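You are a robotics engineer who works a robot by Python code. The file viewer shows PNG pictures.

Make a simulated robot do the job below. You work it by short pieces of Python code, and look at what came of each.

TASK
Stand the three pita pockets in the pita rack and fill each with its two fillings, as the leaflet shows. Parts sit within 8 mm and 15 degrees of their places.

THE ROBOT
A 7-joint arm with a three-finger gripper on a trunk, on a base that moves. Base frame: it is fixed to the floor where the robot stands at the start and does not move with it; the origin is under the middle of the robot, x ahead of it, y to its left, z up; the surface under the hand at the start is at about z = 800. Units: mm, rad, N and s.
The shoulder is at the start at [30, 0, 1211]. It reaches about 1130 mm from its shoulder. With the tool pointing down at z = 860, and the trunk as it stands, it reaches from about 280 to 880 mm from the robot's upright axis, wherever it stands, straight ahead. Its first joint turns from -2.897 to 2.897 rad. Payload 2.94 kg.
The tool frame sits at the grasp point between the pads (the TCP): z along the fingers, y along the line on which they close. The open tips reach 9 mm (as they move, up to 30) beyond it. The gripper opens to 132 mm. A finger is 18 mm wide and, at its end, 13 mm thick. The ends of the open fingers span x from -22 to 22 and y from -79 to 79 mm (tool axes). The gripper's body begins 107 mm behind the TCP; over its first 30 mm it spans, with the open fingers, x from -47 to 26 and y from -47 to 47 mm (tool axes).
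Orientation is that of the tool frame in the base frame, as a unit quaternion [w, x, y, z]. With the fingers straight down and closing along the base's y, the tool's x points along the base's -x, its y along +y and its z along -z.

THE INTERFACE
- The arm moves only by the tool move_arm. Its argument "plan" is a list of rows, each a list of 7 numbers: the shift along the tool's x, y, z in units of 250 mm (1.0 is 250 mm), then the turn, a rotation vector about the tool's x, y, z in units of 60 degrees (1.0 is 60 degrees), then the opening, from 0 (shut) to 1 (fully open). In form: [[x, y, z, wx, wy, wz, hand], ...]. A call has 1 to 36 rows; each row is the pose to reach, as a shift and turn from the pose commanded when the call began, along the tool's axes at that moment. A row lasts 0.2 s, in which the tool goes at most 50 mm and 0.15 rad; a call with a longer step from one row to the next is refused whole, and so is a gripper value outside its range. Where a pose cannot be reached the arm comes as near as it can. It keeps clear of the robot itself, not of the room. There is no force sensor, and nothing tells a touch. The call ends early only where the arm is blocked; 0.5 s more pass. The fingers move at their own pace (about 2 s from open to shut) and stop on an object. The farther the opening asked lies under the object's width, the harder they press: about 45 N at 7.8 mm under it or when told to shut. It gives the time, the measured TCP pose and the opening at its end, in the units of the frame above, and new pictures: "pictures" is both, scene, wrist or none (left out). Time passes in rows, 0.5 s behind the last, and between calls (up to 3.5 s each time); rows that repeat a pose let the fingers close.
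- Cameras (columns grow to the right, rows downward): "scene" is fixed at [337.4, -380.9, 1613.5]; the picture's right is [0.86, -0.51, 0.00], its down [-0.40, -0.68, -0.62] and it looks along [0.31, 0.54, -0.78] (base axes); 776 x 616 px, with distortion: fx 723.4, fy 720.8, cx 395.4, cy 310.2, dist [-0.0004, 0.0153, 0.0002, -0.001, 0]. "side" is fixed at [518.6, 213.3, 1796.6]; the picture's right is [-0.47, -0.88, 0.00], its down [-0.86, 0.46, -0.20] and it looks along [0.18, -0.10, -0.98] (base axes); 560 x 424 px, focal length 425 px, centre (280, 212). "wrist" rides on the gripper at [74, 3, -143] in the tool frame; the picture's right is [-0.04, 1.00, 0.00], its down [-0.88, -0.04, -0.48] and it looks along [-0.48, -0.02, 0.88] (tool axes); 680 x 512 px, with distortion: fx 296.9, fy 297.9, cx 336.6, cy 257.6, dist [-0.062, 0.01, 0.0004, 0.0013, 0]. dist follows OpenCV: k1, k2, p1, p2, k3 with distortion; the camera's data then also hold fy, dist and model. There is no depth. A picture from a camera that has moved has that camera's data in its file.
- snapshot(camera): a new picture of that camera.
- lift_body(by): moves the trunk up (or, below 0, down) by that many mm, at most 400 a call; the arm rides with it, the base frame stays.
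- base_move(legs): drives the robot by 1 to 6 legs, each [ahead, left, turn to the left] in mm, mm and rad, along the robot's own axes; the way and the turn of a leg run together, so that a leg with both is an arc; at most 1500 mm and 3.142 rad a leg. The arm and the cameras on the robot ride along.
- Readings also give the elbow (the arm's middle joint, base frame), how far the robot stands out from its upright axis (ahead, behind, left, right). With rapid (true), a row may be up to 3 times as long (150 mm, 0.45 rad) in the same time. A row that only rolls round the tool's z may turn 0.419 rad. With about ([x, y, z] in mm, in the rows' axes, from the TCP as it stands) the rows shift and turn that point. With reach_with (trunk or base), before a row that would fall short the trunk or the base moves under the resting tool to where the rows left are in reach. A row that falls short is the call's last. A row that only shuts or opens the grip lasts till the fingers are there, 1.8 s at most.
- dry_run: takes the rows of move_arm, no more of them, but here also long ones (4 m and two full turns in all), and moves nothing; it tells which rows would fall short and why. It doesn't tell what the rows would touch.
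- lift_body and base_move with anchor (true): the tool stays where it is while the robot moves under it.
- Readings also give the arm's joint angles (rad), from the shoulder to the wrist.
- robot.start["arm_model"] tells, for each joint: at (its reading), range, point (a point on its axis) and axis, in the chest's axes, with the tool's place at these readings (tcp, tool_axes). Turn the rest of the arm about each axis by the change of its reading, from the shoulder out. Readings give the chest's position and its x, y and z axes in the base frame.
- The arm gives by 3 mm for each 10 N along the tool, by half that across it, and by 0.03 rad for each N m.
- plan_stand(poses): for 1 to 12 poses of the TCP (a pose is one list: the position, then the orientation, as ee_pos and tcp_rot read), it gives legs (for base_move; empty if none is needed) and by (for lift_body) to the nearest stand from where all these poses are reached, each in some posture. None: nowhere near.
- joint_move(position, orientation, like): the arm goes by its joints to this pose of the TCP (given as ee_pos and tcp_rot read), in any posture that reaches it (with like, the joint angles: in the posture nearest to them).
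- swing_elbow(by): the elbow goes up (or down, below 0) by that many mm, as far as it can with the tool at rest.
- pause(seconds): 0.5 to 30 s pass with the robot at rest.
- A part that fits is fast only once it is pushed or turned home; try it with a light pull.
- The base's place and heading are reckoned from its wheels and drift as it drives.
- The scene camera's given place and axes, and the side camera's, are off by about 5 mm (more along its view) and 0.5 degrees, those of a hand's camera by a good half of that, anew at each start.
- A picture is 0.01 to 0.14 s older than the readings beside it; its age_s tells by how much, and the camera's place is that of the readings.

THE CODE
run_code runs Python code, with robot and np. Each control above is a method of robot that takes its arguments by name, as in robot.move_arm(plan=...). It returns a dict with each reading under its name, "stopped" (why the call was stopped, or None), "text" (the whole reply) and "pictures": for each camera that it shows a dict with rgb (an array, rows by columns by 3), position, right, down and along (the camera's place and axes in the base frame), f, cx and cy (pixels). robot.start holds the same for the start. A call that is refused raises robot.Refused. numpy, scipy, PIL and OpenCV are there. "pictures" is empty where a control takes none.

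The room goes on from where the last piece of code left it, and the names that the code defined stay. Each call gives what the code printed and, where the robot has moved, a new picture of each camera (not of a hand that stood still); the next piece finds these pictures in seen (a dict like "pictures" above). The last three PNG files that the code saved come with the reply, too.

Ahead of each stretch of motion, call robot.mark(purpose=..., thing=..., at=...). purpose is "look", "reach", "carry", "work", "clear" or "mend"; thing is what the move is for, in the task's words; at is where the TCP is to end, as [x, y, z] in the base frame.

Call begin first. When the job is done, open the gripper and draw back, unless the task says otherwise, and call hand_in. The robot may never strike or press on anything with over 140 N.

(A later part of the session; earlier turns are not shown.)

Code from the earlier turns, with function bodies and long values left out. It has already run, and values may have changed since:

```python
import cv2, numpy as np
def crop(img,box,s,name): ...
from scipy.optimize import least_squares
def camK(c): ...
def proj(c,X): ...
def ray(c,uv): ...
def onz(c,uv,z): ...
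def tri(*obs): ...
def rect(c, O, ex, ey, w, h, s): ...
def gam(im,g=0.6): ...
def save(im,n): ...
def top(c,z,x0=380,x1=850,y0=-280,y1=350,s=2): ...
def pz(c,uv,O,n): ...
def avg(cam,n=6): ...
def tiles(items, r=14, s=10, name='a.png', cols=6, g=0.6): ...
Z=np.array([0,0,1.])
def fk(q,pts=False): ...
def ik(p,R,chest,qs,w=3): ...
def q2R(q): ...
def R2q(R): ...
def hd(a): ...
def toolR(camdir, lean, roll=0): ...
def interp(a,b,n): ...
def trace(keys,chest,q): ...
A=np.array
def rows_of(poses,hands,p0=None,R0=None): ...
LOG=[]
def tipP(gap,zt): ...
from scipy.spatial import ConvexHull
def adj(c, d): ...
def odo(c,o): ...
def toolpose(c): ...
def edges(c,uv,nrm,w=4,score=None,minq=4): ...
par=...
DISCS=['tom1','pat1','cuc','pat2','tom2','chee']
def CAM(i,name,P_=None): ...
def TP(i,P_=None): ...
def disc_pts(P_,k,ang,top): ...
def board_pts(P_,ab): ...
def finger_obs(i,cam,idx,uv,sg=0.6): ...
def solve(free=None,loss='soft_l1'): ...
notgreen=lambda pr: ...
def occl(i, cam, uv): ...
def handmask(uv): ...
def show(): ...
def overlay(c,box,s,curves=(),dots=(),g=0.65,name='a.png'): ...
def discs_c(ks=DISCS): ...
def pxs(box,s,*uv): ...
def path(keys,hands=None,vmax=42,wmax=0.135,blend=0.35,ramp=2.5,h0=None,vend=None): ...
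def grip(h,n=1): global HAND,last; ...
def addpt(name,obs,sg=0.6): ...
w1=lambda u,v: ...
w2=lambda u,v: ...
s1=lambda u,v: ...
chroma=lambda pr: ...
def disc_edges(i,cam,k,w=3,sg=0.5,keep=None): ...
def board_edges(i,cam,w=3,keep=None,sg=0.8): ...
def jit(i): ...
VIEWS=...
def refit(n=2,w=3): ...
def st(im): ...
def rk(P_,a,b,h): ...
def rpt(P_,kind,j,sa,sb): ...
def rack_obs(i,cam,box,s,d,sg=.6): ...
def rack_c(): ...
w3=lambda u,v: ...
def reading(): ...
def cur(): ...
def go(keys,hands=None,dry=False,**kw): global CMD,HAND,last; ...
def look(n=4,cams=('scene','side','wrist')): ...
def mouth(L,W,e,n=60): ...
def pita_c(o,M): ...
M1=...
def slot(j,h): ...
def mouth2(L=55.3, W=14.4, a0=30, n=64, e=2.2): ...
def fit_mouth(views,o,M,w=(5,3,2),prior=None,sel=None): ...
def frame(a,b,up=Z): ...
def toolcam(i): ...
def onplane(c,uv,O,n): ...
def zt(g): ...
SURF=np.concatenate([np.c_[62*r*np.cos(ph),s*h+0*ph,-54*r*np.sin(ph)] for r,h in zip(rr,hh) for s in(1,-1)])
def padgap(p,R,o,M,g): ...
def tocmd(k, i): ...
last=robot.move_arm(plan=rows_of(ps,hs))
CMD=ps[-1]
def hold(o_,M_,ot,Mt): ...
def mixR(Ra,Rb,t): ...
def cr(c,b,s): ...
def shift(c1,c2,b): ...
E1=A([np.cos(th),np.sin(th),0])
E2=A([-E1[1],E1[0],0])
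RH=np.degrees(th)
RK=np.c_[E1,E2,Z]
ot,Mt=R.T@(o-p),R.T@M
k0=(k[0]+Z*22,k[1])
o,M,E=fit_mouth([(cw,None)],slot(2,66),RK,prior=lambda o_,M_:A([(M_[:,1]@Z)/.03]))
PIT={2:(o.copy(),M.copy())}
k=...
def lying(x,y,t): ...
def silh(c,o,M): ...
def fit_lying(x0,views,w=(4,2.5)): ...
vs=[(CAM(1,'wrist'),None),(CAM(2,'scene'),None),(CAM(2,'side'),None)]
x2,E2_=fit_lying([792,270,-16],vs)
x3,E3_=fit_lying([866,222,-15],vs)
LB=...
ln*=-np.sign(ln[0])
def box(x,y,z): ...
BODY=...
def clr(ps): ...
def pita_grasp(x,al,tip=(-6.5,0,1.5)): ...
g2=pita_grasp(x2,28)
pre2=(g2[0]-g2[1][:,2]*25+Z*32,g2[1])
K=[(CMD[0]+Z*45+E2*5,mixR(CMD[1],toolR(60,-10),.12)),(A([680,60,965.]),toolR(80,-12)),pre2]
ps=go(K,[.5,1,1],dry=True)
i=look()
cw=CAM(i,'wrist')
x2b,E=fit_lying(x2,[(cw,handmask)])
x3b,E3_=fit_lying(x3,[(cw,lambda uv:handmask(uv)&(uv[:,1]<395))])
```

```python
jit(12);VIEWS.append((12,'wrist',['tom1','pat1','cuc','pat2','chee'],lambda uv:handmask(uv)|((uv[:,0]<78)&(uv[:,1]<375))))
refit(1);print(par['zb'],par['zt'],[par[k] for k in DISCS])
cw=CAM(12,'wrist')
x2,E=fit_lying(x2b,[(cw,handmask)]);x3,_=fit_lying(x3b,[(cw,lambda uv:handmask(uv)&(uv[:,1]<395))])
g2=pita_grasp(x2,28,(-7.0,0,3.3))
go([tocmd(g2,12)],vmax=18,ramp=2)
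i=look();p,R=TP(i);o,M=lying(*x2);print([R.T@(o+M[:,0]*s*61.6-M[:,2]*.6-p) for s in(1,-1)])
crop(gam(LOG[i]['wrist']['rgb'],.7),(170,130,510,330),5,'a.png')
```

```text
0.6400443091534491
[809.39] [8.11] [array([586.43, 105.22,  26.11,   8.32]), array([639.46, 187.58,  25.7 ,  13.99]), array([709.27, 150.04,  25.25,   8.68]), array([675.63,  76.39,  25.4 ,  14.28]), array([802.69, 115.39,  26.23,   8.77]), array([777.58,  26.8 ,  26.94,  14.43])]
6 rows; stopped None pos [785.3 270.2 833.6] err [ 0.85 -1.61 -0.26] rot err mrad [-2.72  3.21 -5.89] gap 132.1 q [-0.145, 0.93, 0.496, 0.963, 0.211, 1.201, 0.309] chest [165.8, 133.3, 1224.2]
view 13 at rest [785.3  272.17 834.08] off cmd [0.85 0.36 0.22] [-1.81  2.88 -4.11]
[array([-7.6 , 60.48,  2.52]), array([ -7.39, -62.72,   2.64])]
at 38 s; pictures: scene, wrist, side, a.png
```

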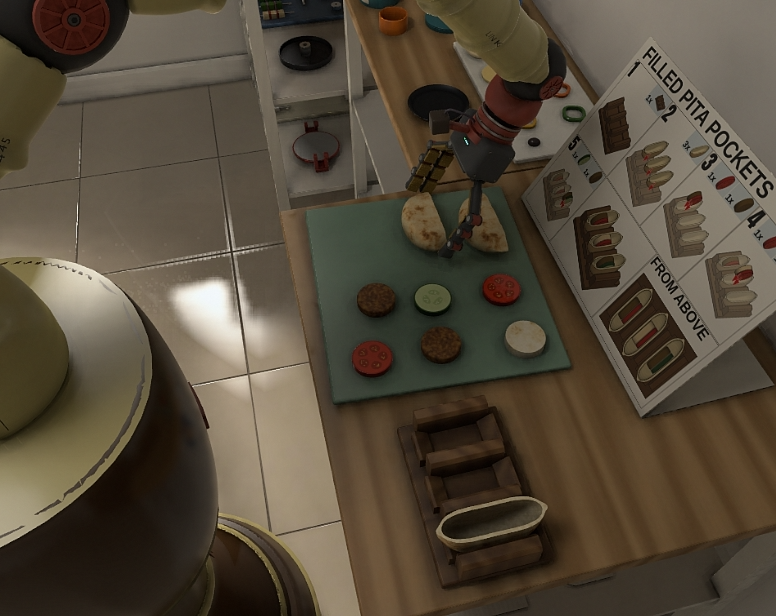

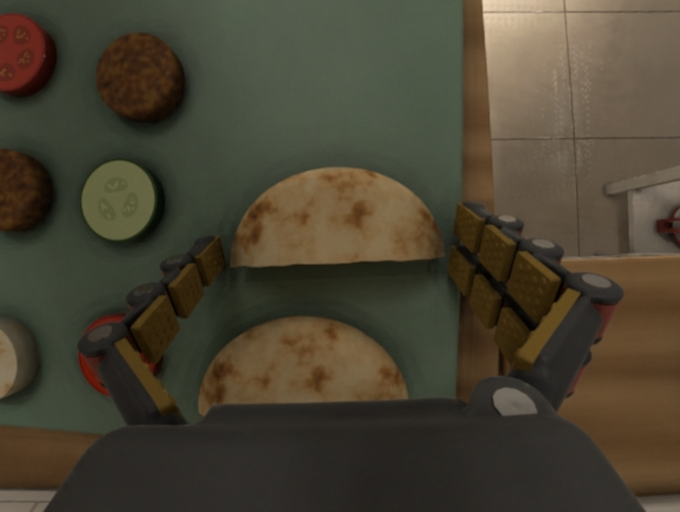

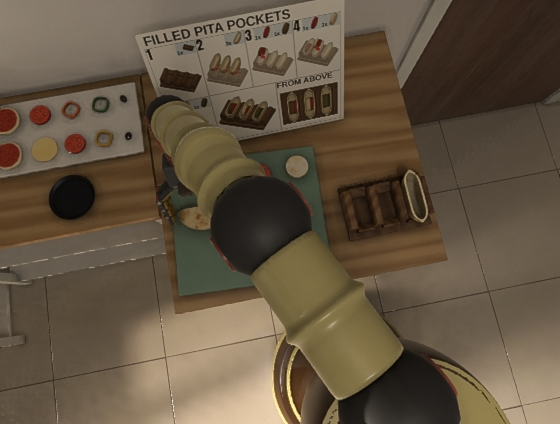

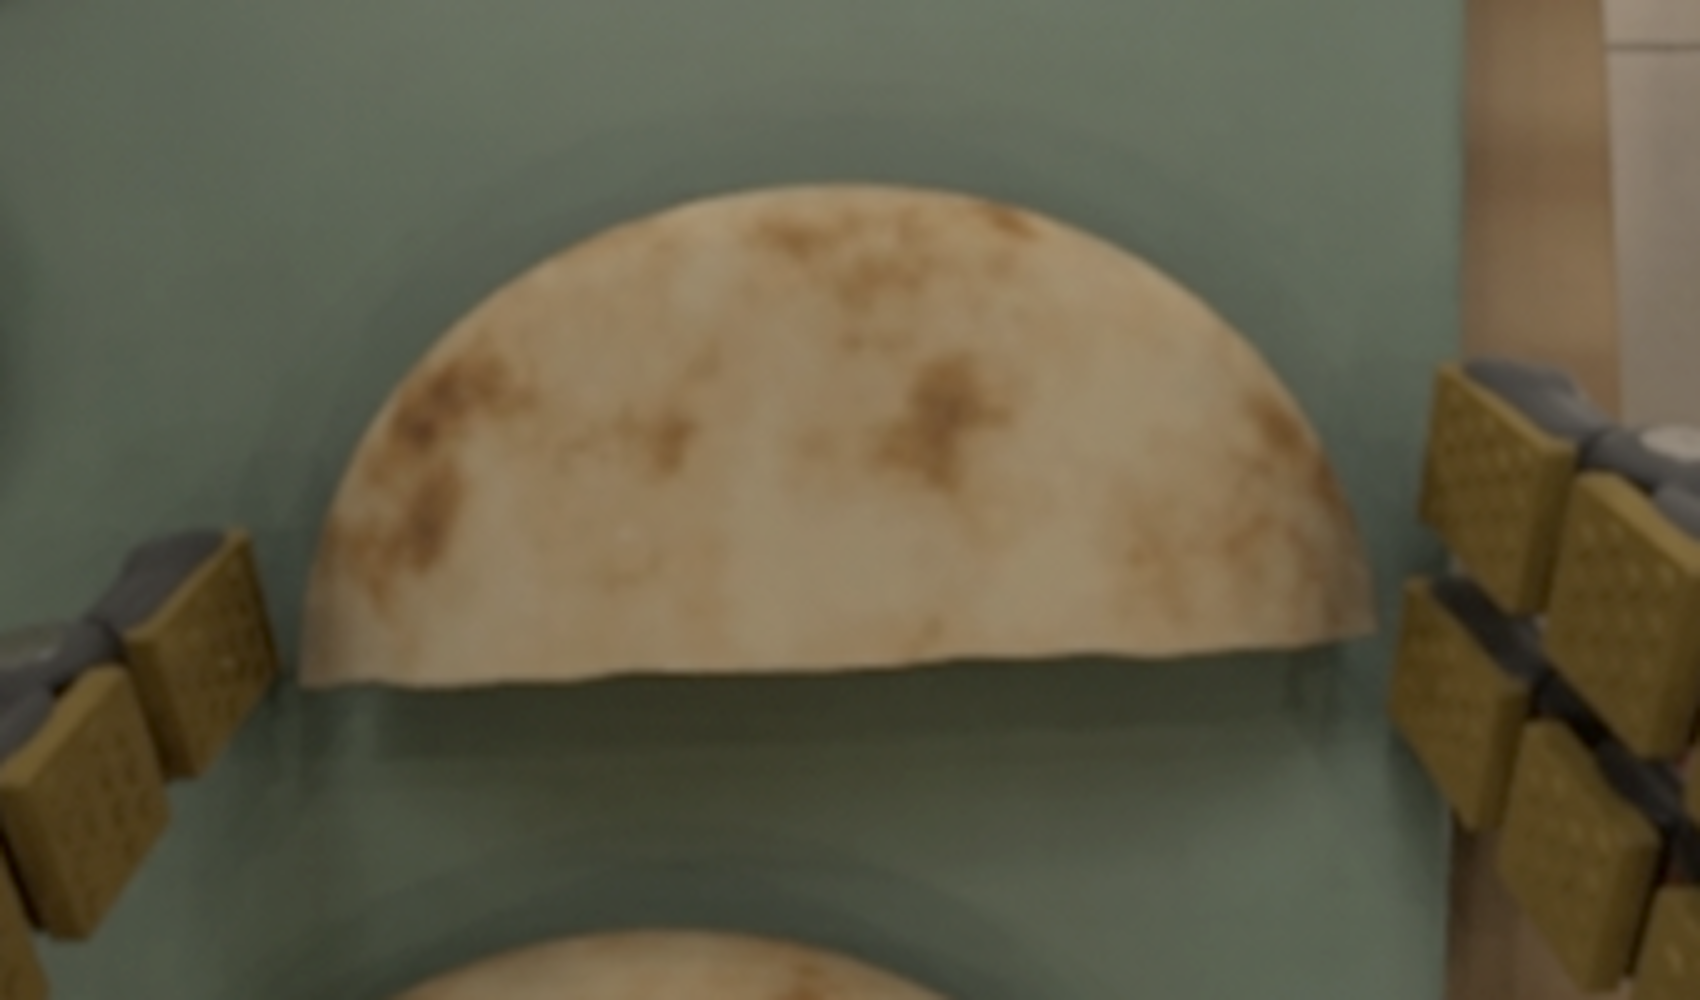

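```python
grip(0.0)
i=look();print('gap',last['finger_gap'])
crop(gam(LOG[i]['wrist']['rgb'],.7),(170,130,510,330),5,'a.png')
Rpl2=toolR(RH+90,62)
robot.mark(purpose='carry',thing='pita pocket',at=(slot(1,64)-Rpl2@A([-7,0,3])).tolist())
k1=(CMD[0]+A([-28,-6,62]),mixR(CMD[1],Rpl2,.14))
go([(CMD[0]+A([-4,0,30]),mixR(CMD[1],Rpl2,.02)),k1],vmax=20,wmax=.09)
i=look()
crop(gam(LOG[i]['wrist']['rgb'],.7),(170,130,510,330),5,'b.png')
```

```text
gap 123.0 None [784.45 271.81 833.86]
view 14 at rest [786.36 271.78 836.39] off cmd [ 1.91 -0.04  2.53] [-5.42  3.83  1.86]
gap 123.0
7 rows; stopped None pos [757.9 265.8 895.7] err [ 1.45 -0.01 -0.16] rot err mrad [-4.71  1.56  6.12] gap 123.0 q [-0.201, 0.663, 0.572, 1.183, 0.075, 1.049, 0.637] chest [164.3, 133.7, 1224.0]
view 15 at rest [757.74 267.31 895.89] off cmd [1.29 1.5  0.04] [-4.98  1.67  7.17]
at 42 s; pictures: scene, wrist, side, a.png, b.png
```

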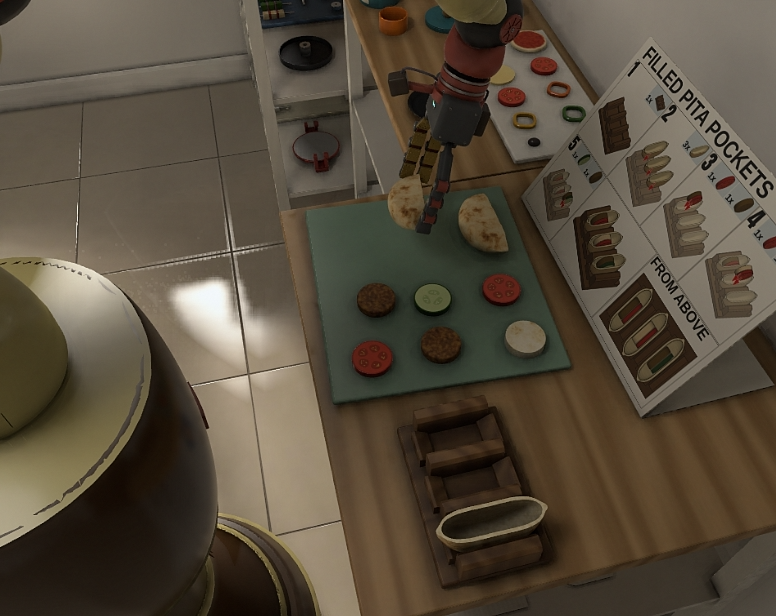

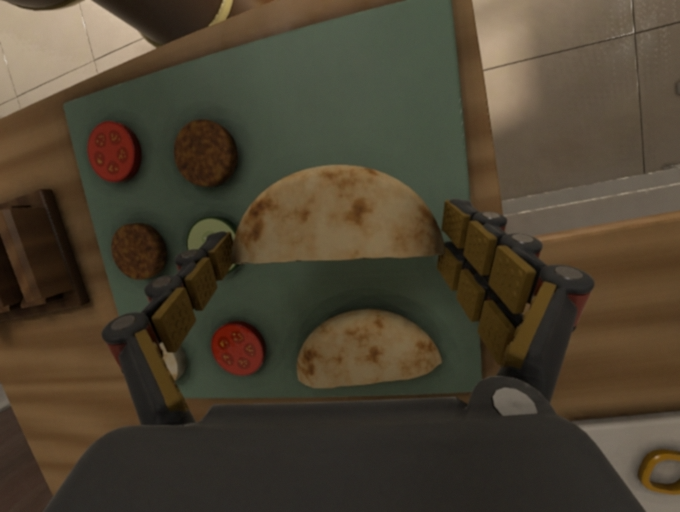

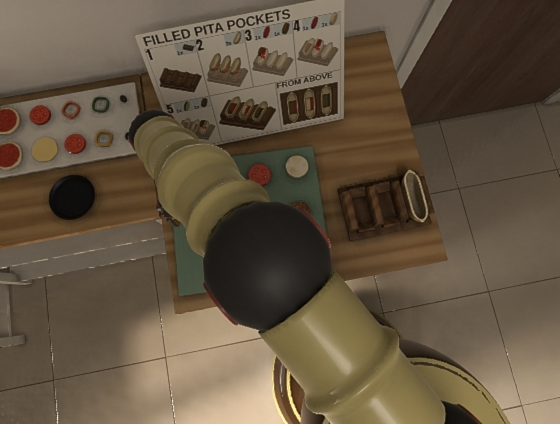

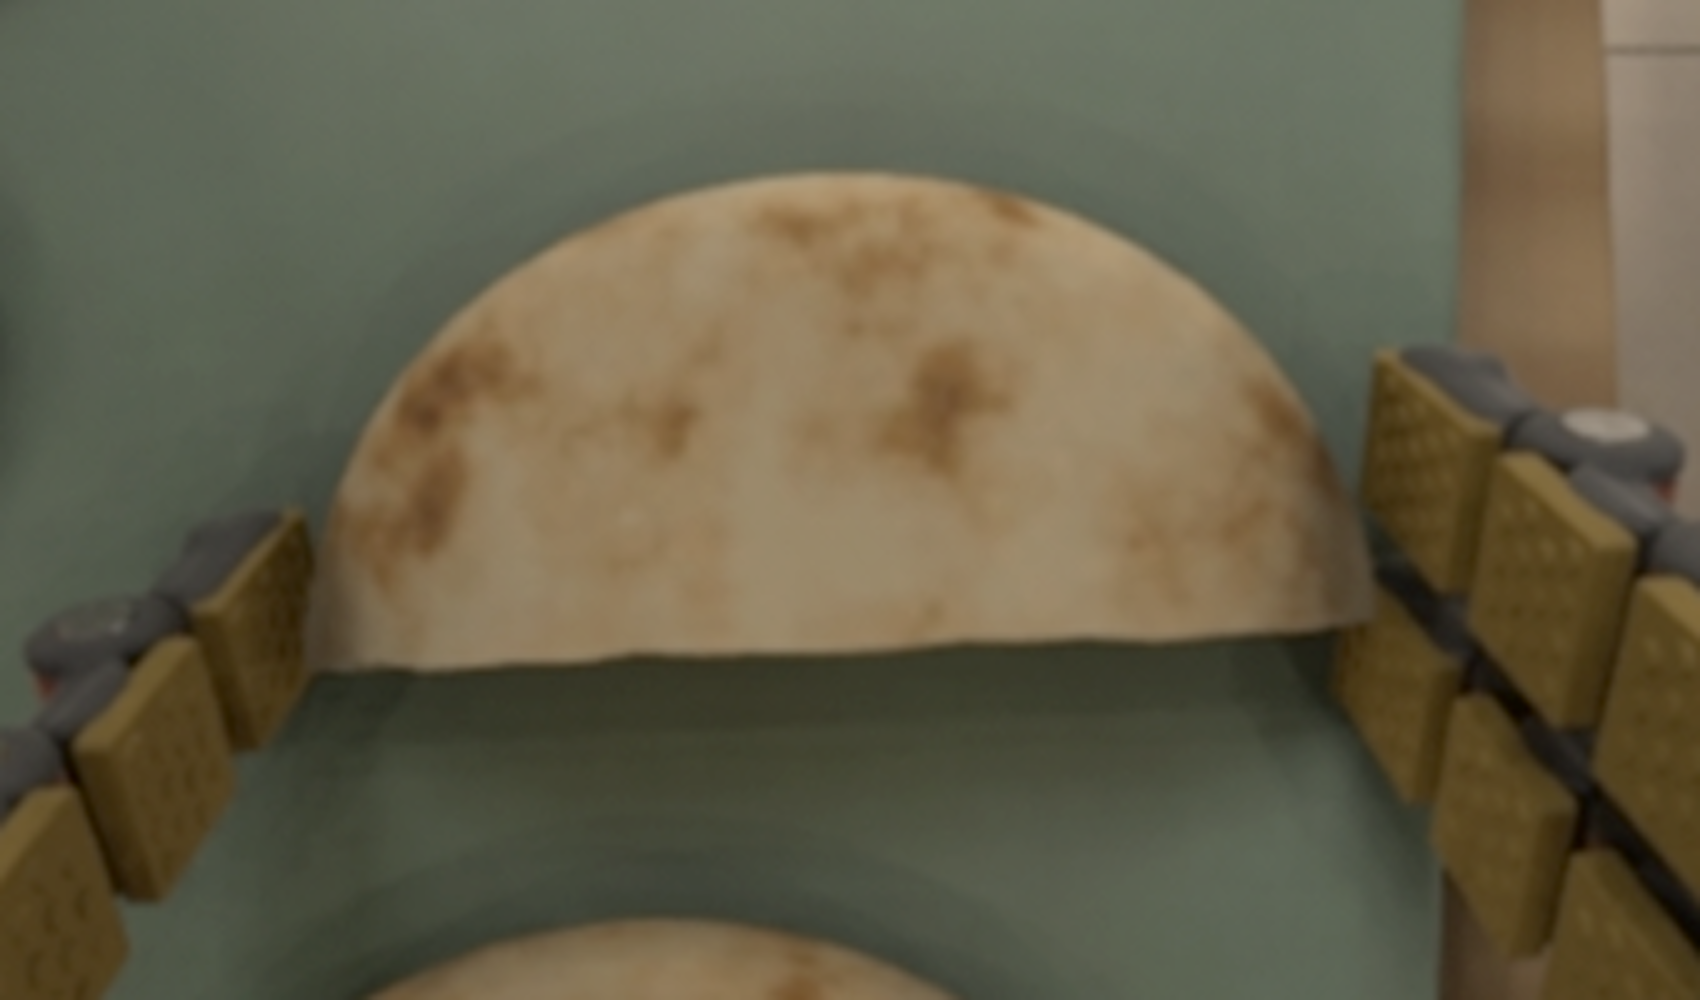

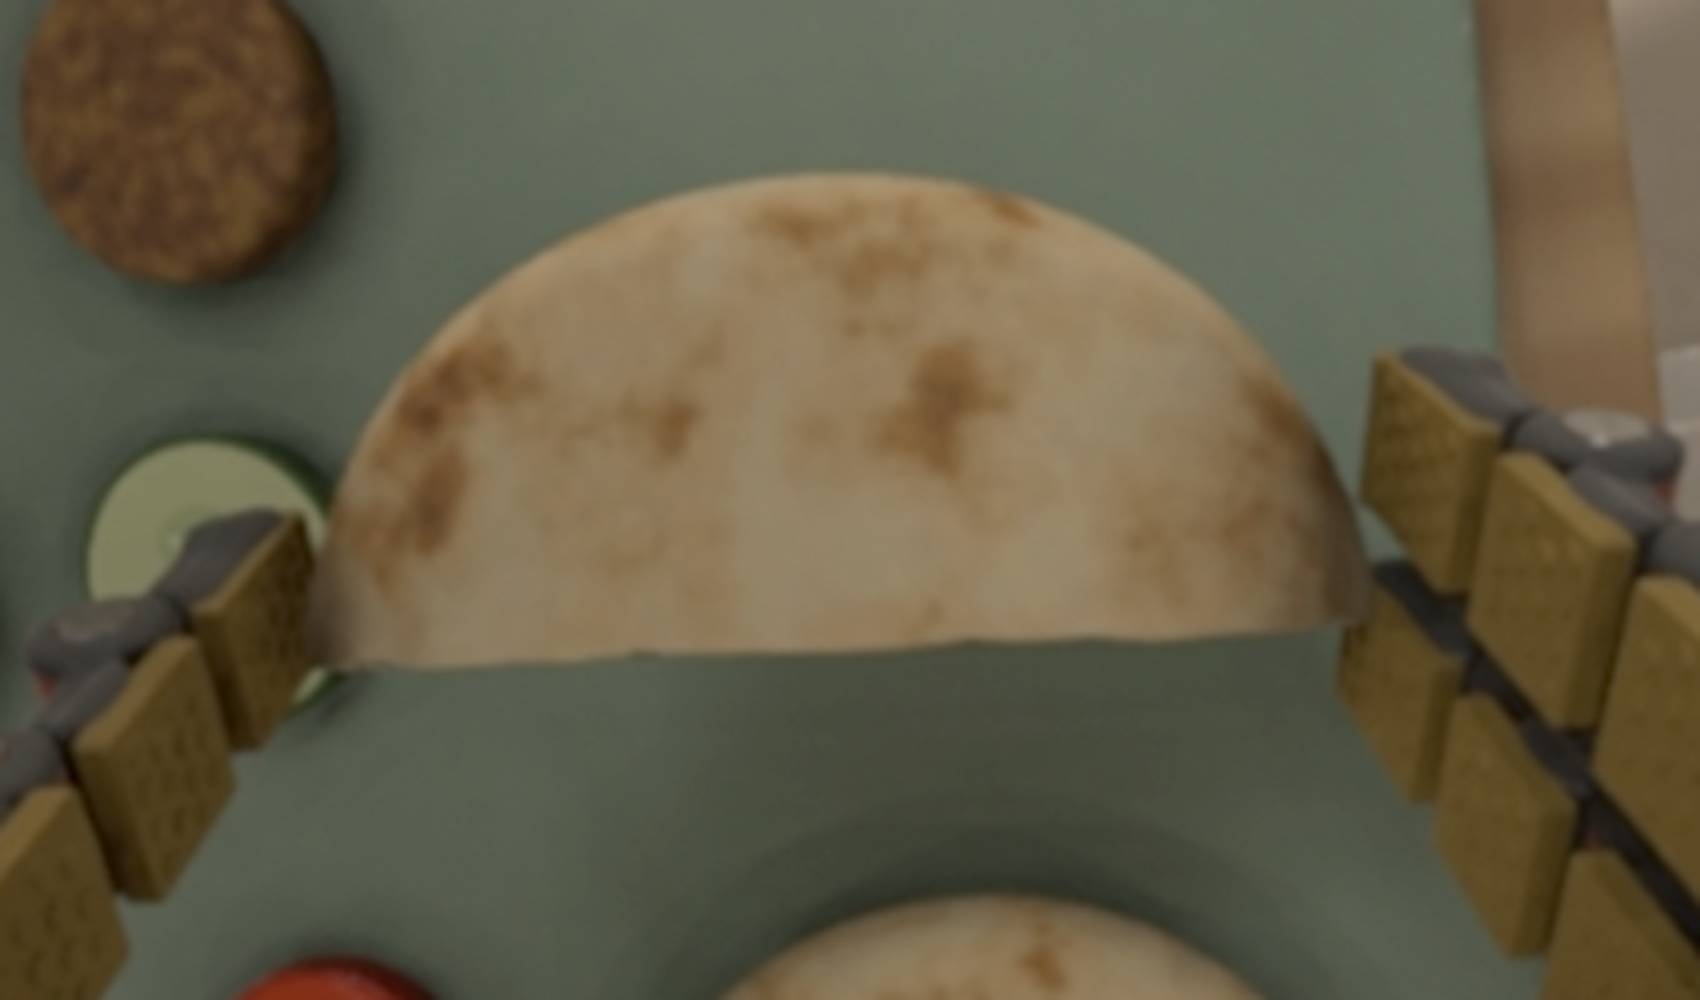

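```python
inner=lambda uv:(uv[:,0]>240)&(uv[:,0]<437)
xx,_=fit_lying(x2,[(CAM(14,'wrist'),inner)]);o,M=lying(*xx);o=o-M[:,2]*.6;p,R=TP(14)
ot,Mt=R.T@(o-p),R.T@M
if (Rpl2@Mt)[:,0]@E1<0:Mt=Mt@np.diag([-1,-1,1])
print(ot,Mt,Rpl2@Mt)
ab=tocmd(hold(slot(1,108),RK,ot,Mt),15)
K=[(A([655,40,925.]),mixR(CMD[1],ab[1],.72)),(ab[0]+E2*12+Z*10,mixR(CMD[1],ab[1],.99)),ab]
ps=go(K,dry=True,vmax=30,wmax=.11);print(clr(ps),clr([hold(slot(1,64),RK,ot,Mt)]))
print([int((p_+(ot+SURF@Mt.T)@R_.T)[:,2].min()-800.5) for p_,R_ in ps]);print([int((p_-slot(1,0))@E2) for p_,R_ in ps])
go(K,vmax=30,wmax=.11)
i=look();p,R=TP(i)
overlay(CAM(i,'wrist'),(120,60,540,400),3,pita_c(p+R@ot,R@Mt)+rack_c(),name='a.png');
overlay(CAM(i,'scene'),(385,385,565,600),5,pita_c(p+R@ot,R@Mt),name='b.png',g=.5);
```

```text
[-7.09 -0.08  5.42] [[-0.    0.47 -0.88]
 [ 1.   -0.   -0.  ]
 [-0.01 -0.88 -0.47]] [[ 0.96  0.28 -0.01]
 [-0.28  0.96 -0.  ]
 [ 0.    0.    1.  ]]
20 rows every row is in reach
(np.float64(180.0557435158757), np.float64(81.61994763035557)) (np.float64(205.63366798225792), np.float64(36.78646128540879))
[62, 63, 63, 63, 63, 64, 64, 65, 66, 67, 69, 70, 70, 70, 69, 67, 65, 64, 57, 53]
[404, 392, 372, 351, 331, 311, 290, 270, 250, 228, 202, 178, 154, 133, 113, 84, 55, 25, 10, 6]
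20 rows; stopped None pos [ 599.5 -107.   904.9] err [ 2.   -0.23  0.17] rot err mrad [-1.37  3.95  3.49] gap 123.0 q [0.026, 0.401, 1.056, 1.384, -1.168, 1.182, 2.824] chest [162.9, 131.2, 1224.2]
view 16 at rest [ 598.82 -106.72  903.3 ] off cmd [ 1.31  0.05 -1.44] [-3.08  4.88  6.03]
at 47 s; pictures: scene, wrist, side, a.png, b.png
```

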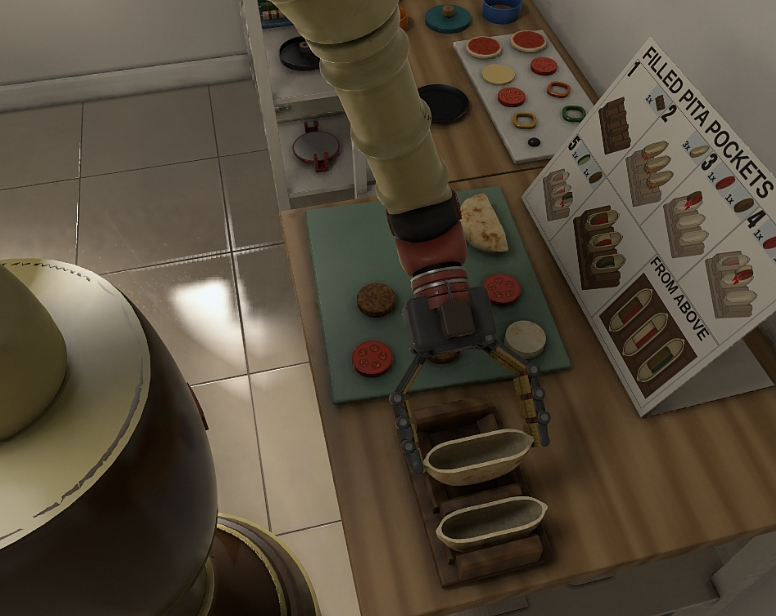

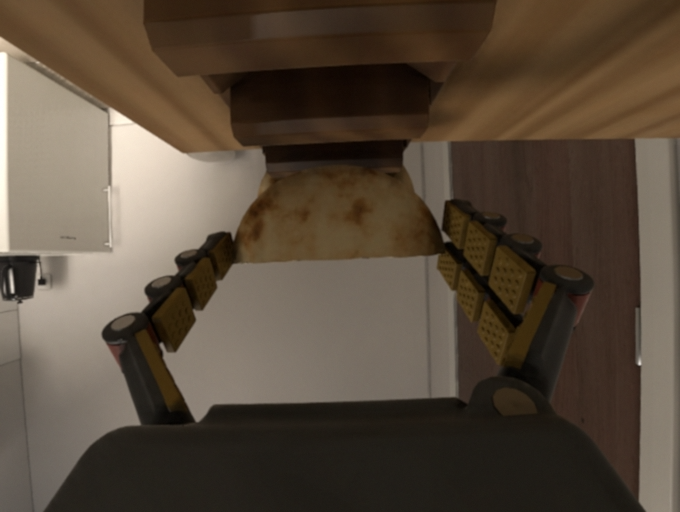

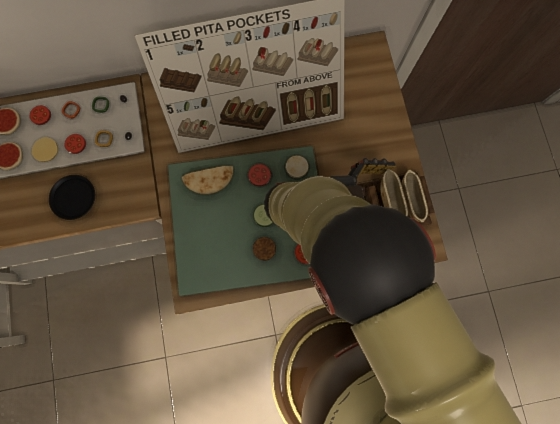

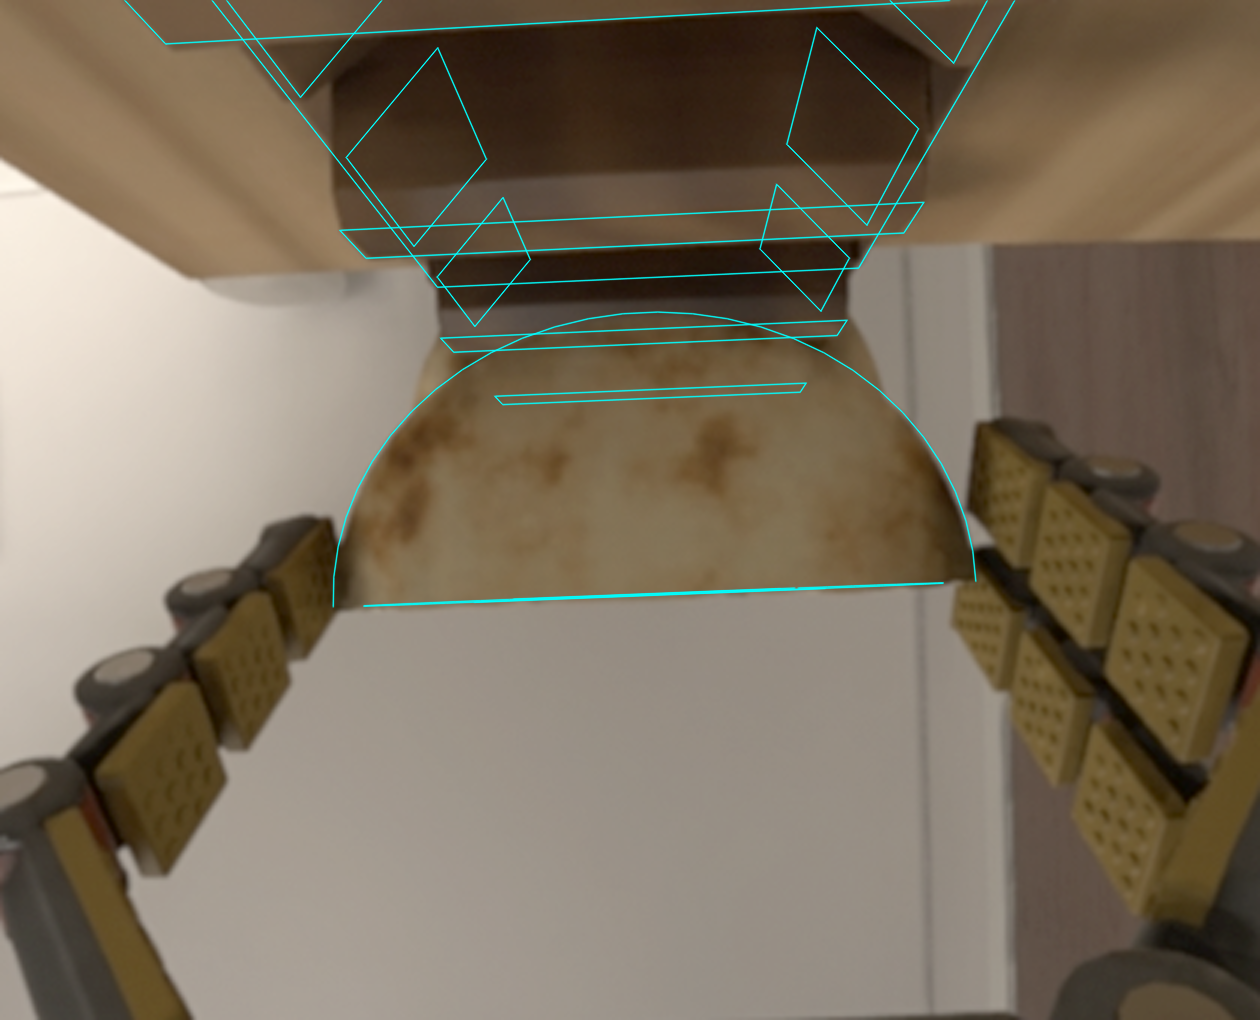

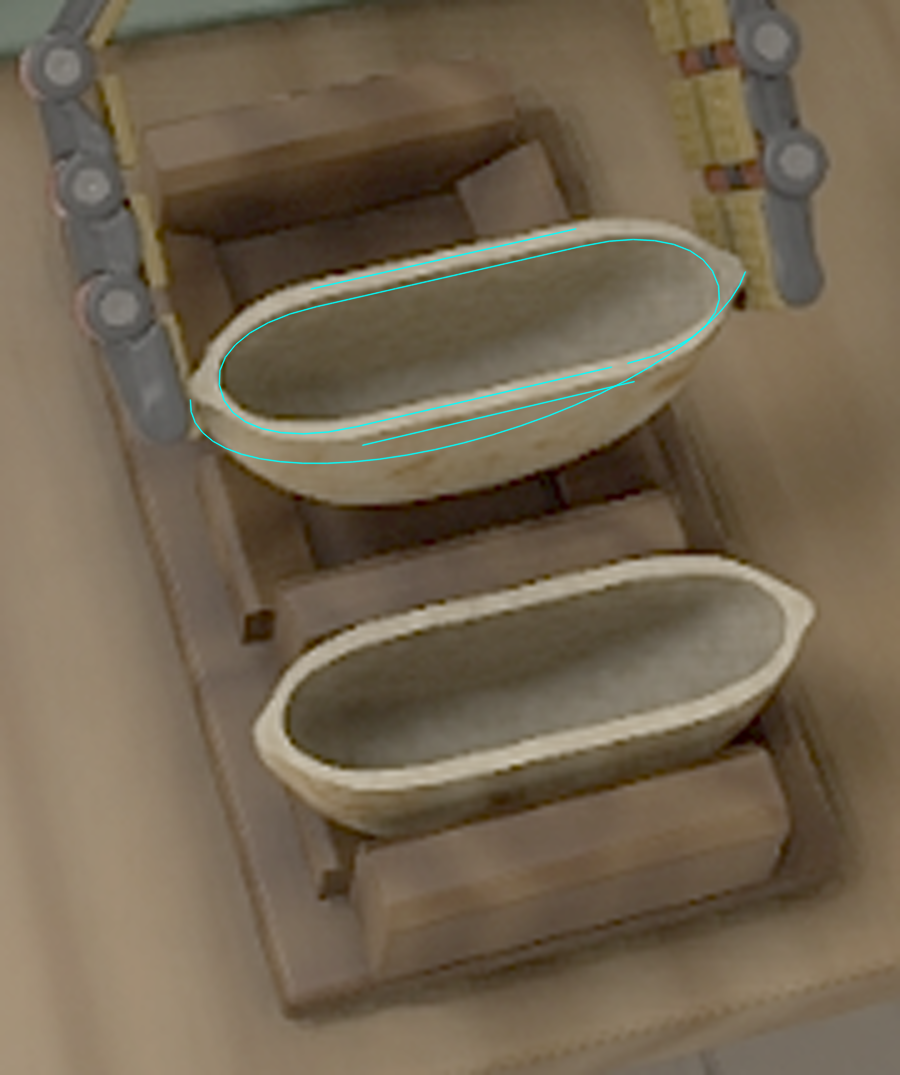

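```python
cs=CAM(16,'scene')
def fit_h(c,o,M,h): return fit_mouth([(c,None)],o,M,w=(3,2),prior=lambda o_,M_:A([(o_[2]-h)/.1,(M_[:,1]@Z)/.01,(M_[:,0]@Z-M[:,0]@Z)/.02]))
oa,Ma,_=fit_h(cs,*PIT[2],PIT[2][0][2]);print('seated: scene minus wrist',RK.T@(oa-PIT[2][0]),RK.T@(oa-slot(2,0)))
op=p+R@ot;ob,Mb,_=fit_h(cs,op,R@Mt,op[2]);print('held',RK.T@(op-slot(1,0)),RK.T@(ob-slot(1,0)),RK.T@Mb)
```

```text
seated: scene minus wrist [-0.33  0.98  0.  ] [ 0.18  0.57 62.27]
held [  0.44  -1.39 106.52] [  1.1    0.3  106.52] [[ 1.    0.    0.01]
 [-0.    1.    0.01]
 [-0.01 -0.01  1.  ]]
at 47 s; pictures: none, as the robot has not moved
```

```python
d=RK@A([-.7,.7,0])
k=(CMD[0]+d-Z*(106.5-63.8),CMD[1])
go([(CMD[0]+d-Z*14,CMD[1]),k],vmax=12,ramp=2)
robot.mark(purpose='clear',thing='pita pocket',at=(k[0]+Z*45+E2*20).tolist())
grip(1.0)
i=look();cs=CAM(i,'scene')
o,M,_=fit_mouth([(cs,None)],slot(1,62.3),RK,w=(3,2),prior=lambda o_,M_:A([(o_[2]-862.8)/.3,(M_[:,1]@Z)/.02]));print(RK.T@(o-slot(1,0)),RK.T@M);PIT[1]=(o,M)
overlay(cs,(385,385,565,600),5,pita_c(o,M),name='b.png',g=.5);
```

```text
6 rows; stopped None pos [ 598.6 -107.   862.3] err [ 1.57 -1.1   0.27] rot err mrad [1.64 2.77 2.25] gap 123.0 q [0.026, 0.494, 1.075, 1.312, -1.182, 1.159, 2.866] chest [163.0, 131.3, 1224.2]
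gap 132.2 None [ 597.03 -105.9   862.03]
view 17 at rest [ 596.87 -105.65  862.06] off cmd [-0.16  0.25  0.03] [4.01 3.77 3.06]
[-0.23  1.27 62.29] [[ 1.    0.    0.02]
 [-0.    1.    0.01]
 [-0.02 -0.01  1.  ]]
at 49 s; pictures: scene, wrist, side, b.png
```

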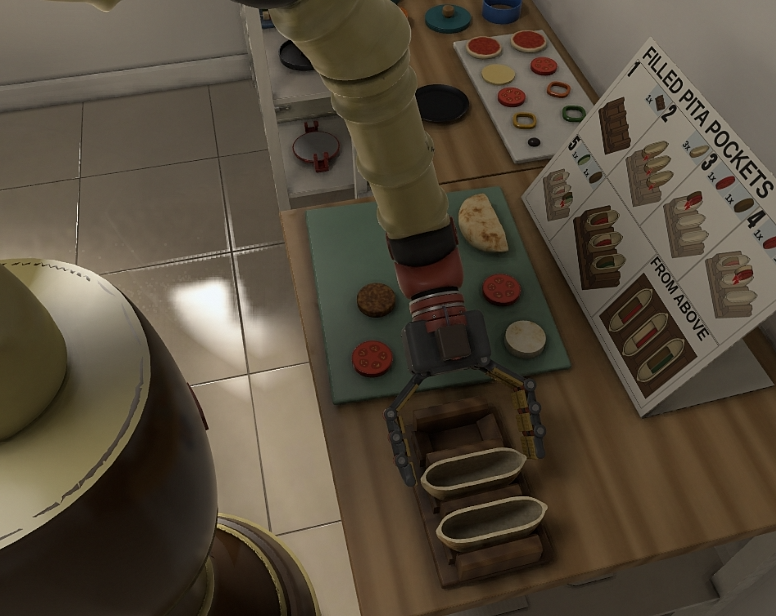

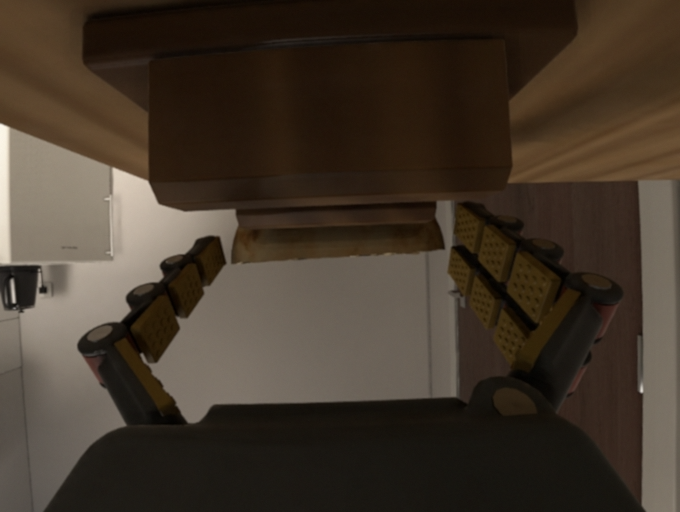

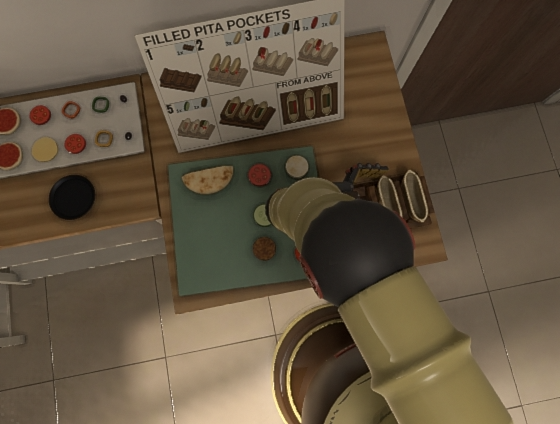

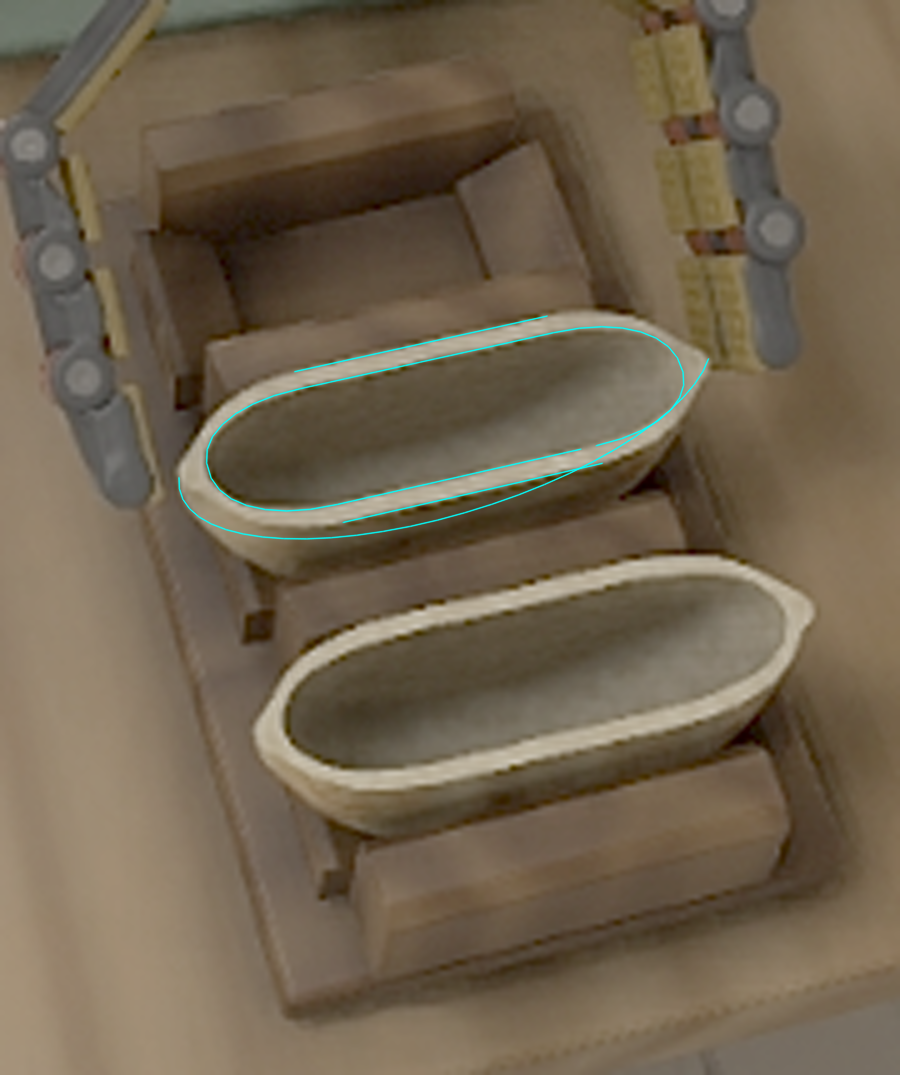

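```python
g3=pita_grasp(x3,28,(-7.2,0,3.3));pre3=(g3[0]-g3[1][:,2]*15+Z*32,g3[1]);print(clr([g3]),clr([pre3]))
K=[(CMD[0]+Z*48+E2*28,mixR(CMD[1],g3[1],.06)),(A([760,130,925.]),mixR(CMD[1],g3[1],.68)),pre3]
ps=go(K+[g3],dry=True,vmax=38);print(clr(ps))
if clr(ps)[0]>25:
    robot.mark(purpose='reach',thing='pita pocket',at=g3[0].tolist())
    go(K,vmax=38)
    i=look();cw=CAM(i,'wrist')
    x3b,E=fit_lying(x3,[(cw,handmask)]);print(x3,x3b)
    overlay(cw,(170,90,510,400),4,[silh(cw,*lying(*x3b))[0]],[E[0]],name='a.png');
```

```text
(np.float64(36.667156945600446), np.float64(106.49028533174771)) (np.float64(53.100733855883895), np.float64(151.73449922463158))
23 rows every row is in reach
(np.float64(36.667156945600446), np.float64(45.65971987881494))
21 rows; stopped None pos [870.2 222.2 880. ] err [3.28 0.2  0.18] rot err mrad [-5.49  1.53  0.65] gap 132.2 q [-0.072, 1.131, 0.283, 0.737, 0.157, 1.45, 0.288] chest [165.2, 131.9, 1224.0]
view 18 at rest [870.02 221.62 880.2 ] off cmd [ 3.1  -0.37  0.37] [-4.26  1.94  1.99]
[864.77 222.6  -15.6 ] [864.84 222.8  -15.58]
at 55 s; pictures: scene, wrist, side, a.png
```

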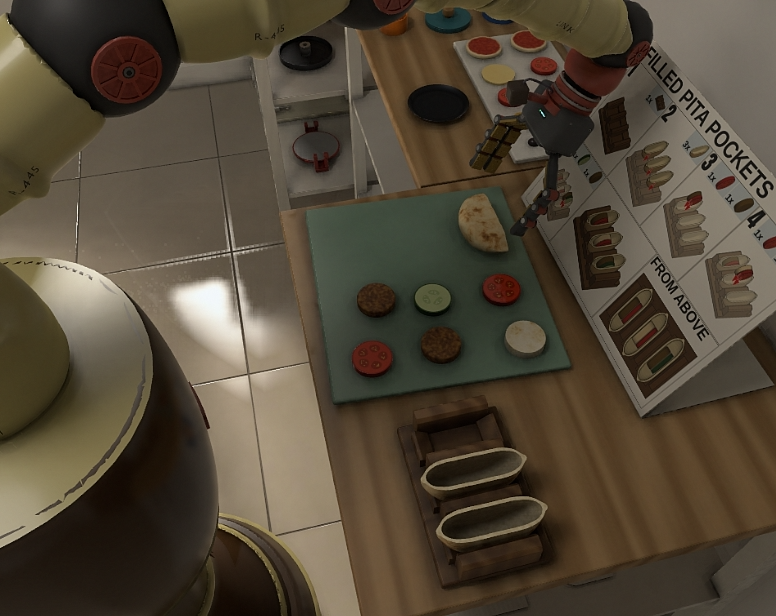

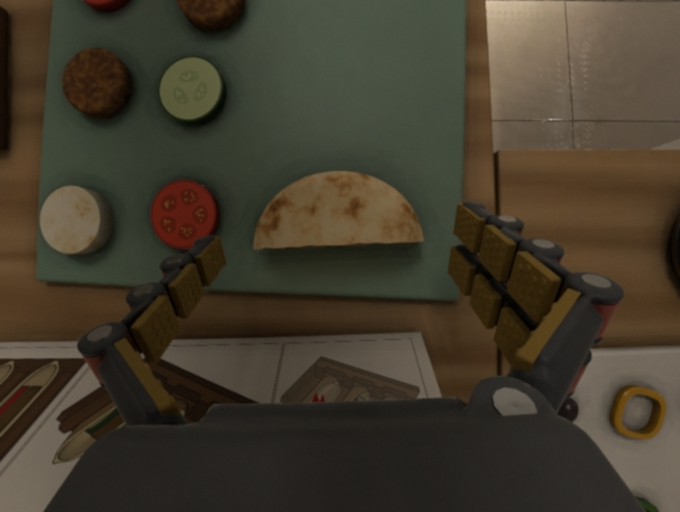

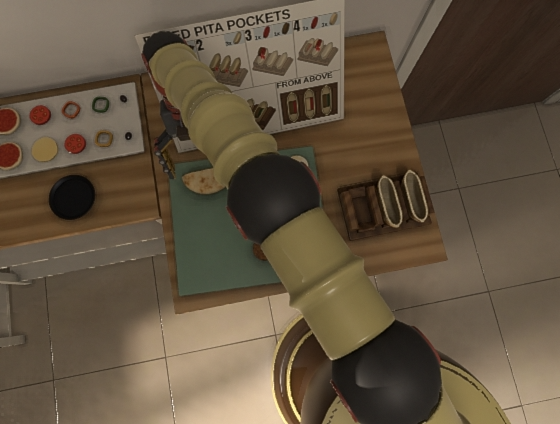

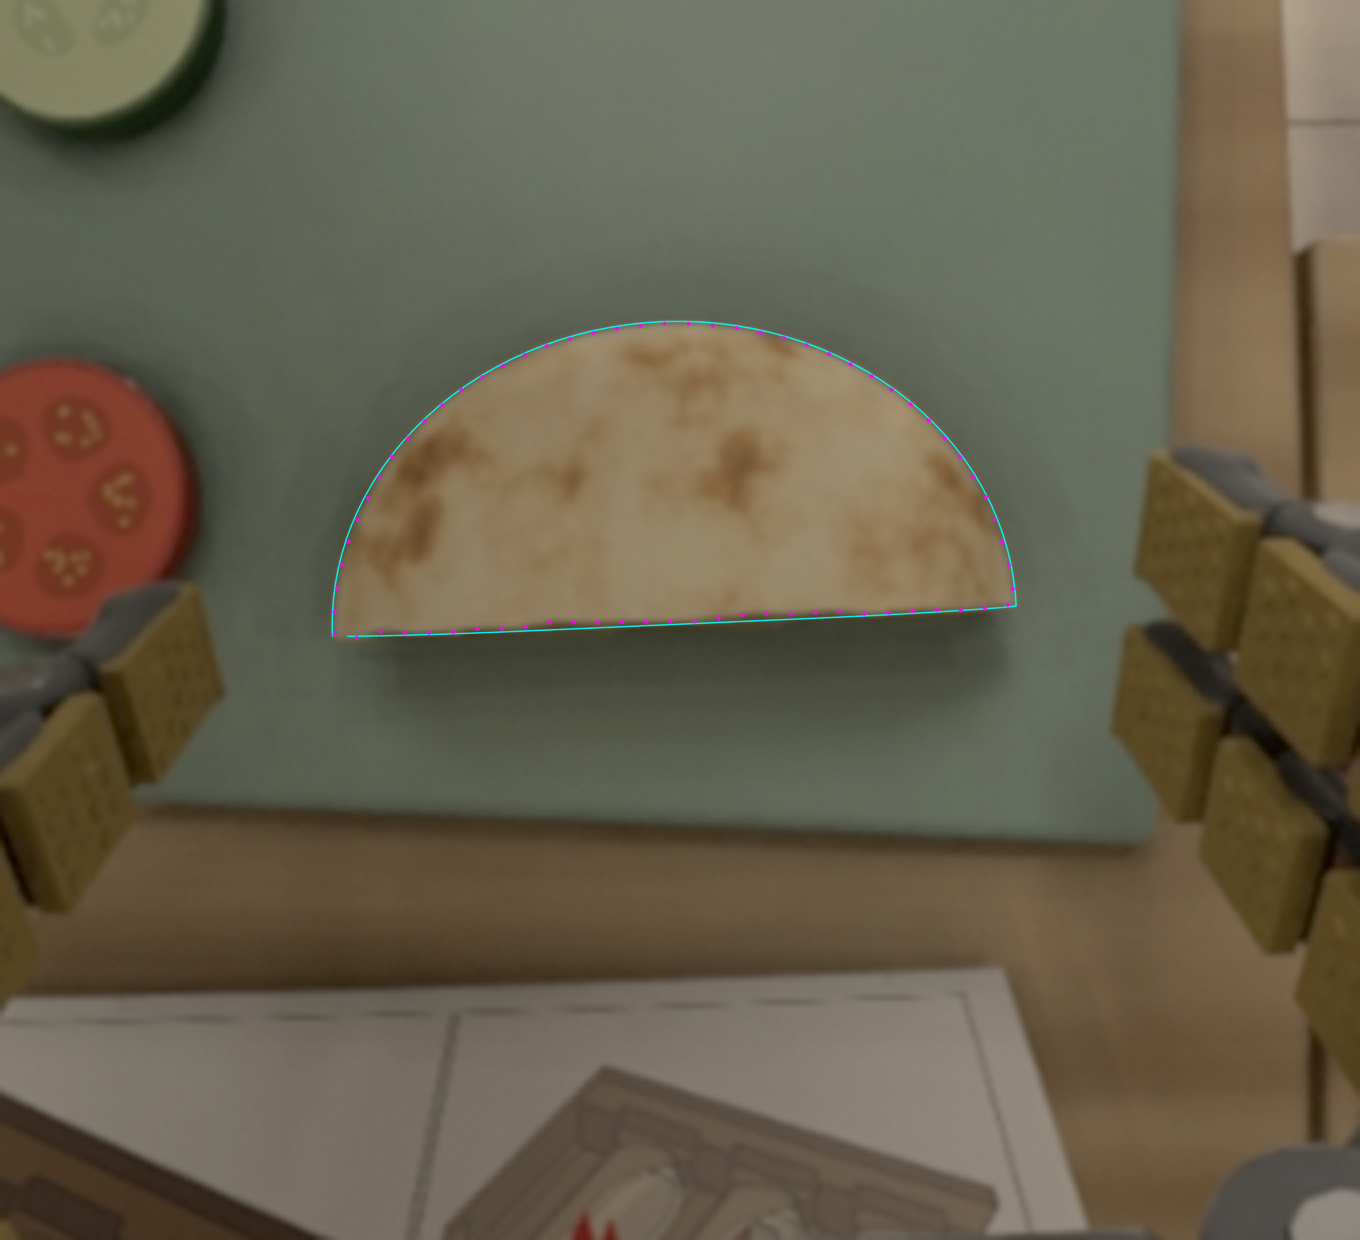

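```python
x3=x3b;g3=pita_grasp(x3,28,(-7.4,0,3.0));k=tocmd(g3,18);k=(g3[0]-A([2.0,0,.3]),k[1])
go([k],vmax=16,ramp=2)
i=look();p,R=TP(i);xx,_=fit_lying(x3,[(CAM(i,'wrist'),inner)]);o,M=lying(*xx);T=[R.T@(o+M[:,0]*s*61.6-M[:,2]*.4-p) for s in(1,-1)];print(T)
if all(-9<t[0]<-6 and abs(t[1])<65 for t in T):
    grip(0.0);i=look()
    xx,_=fit_lying(xx,[(CAM(i,'wrist'),inner)]);o,M=lying(*xx);o=o-M[:,2]*.6;p,R=TP(i);ot,Mt=R.T@(o-p),R.T@M
    if (Rpl2@Mt)[:,0]@E1<0:Mt=Mt@np.diag([-1,-1,1])
    print(ot,Mt)
crop(gam(LOG[i]['wrist']['rgb'],.7),(170,130,510,330),5,'a.png')
```

```text
5 rows; stopped None pos [859.9 224.1 834. ] err [ 1.99 -0.08 -0.11] rot err mrad [-3.36  0.14  4.85] gap 132.2 q [-0.072, 1.173, 0.305, 0.733, 0.164, 1.389, 0.274] chest [165.3, 132.0, 1224.0]
view 19 at rest [859.73 223.61 834.08] off cmd [ 1.82 -0.57 -0.03] [-1.76  3.18  3.63]
[array([-7.03, 62.12,  2.96]), array([ -6.46, -61.08,   2.97])]
gap 123.4 None [857.91 224.18 834.11]
view 20 at rest [859.36 224.41 834.99] off cmd [1.46 0.23 0.88] [-4.87  4.18  2.02]
[-6.5  -0.15  4.12] [[-0.    0.47 -0.88]
 [ 1.   -0.   -0.  ]
 [-0.   -0.88 -0.47]]
at 57 s; pictures: scene, wrist, side, a.png
```

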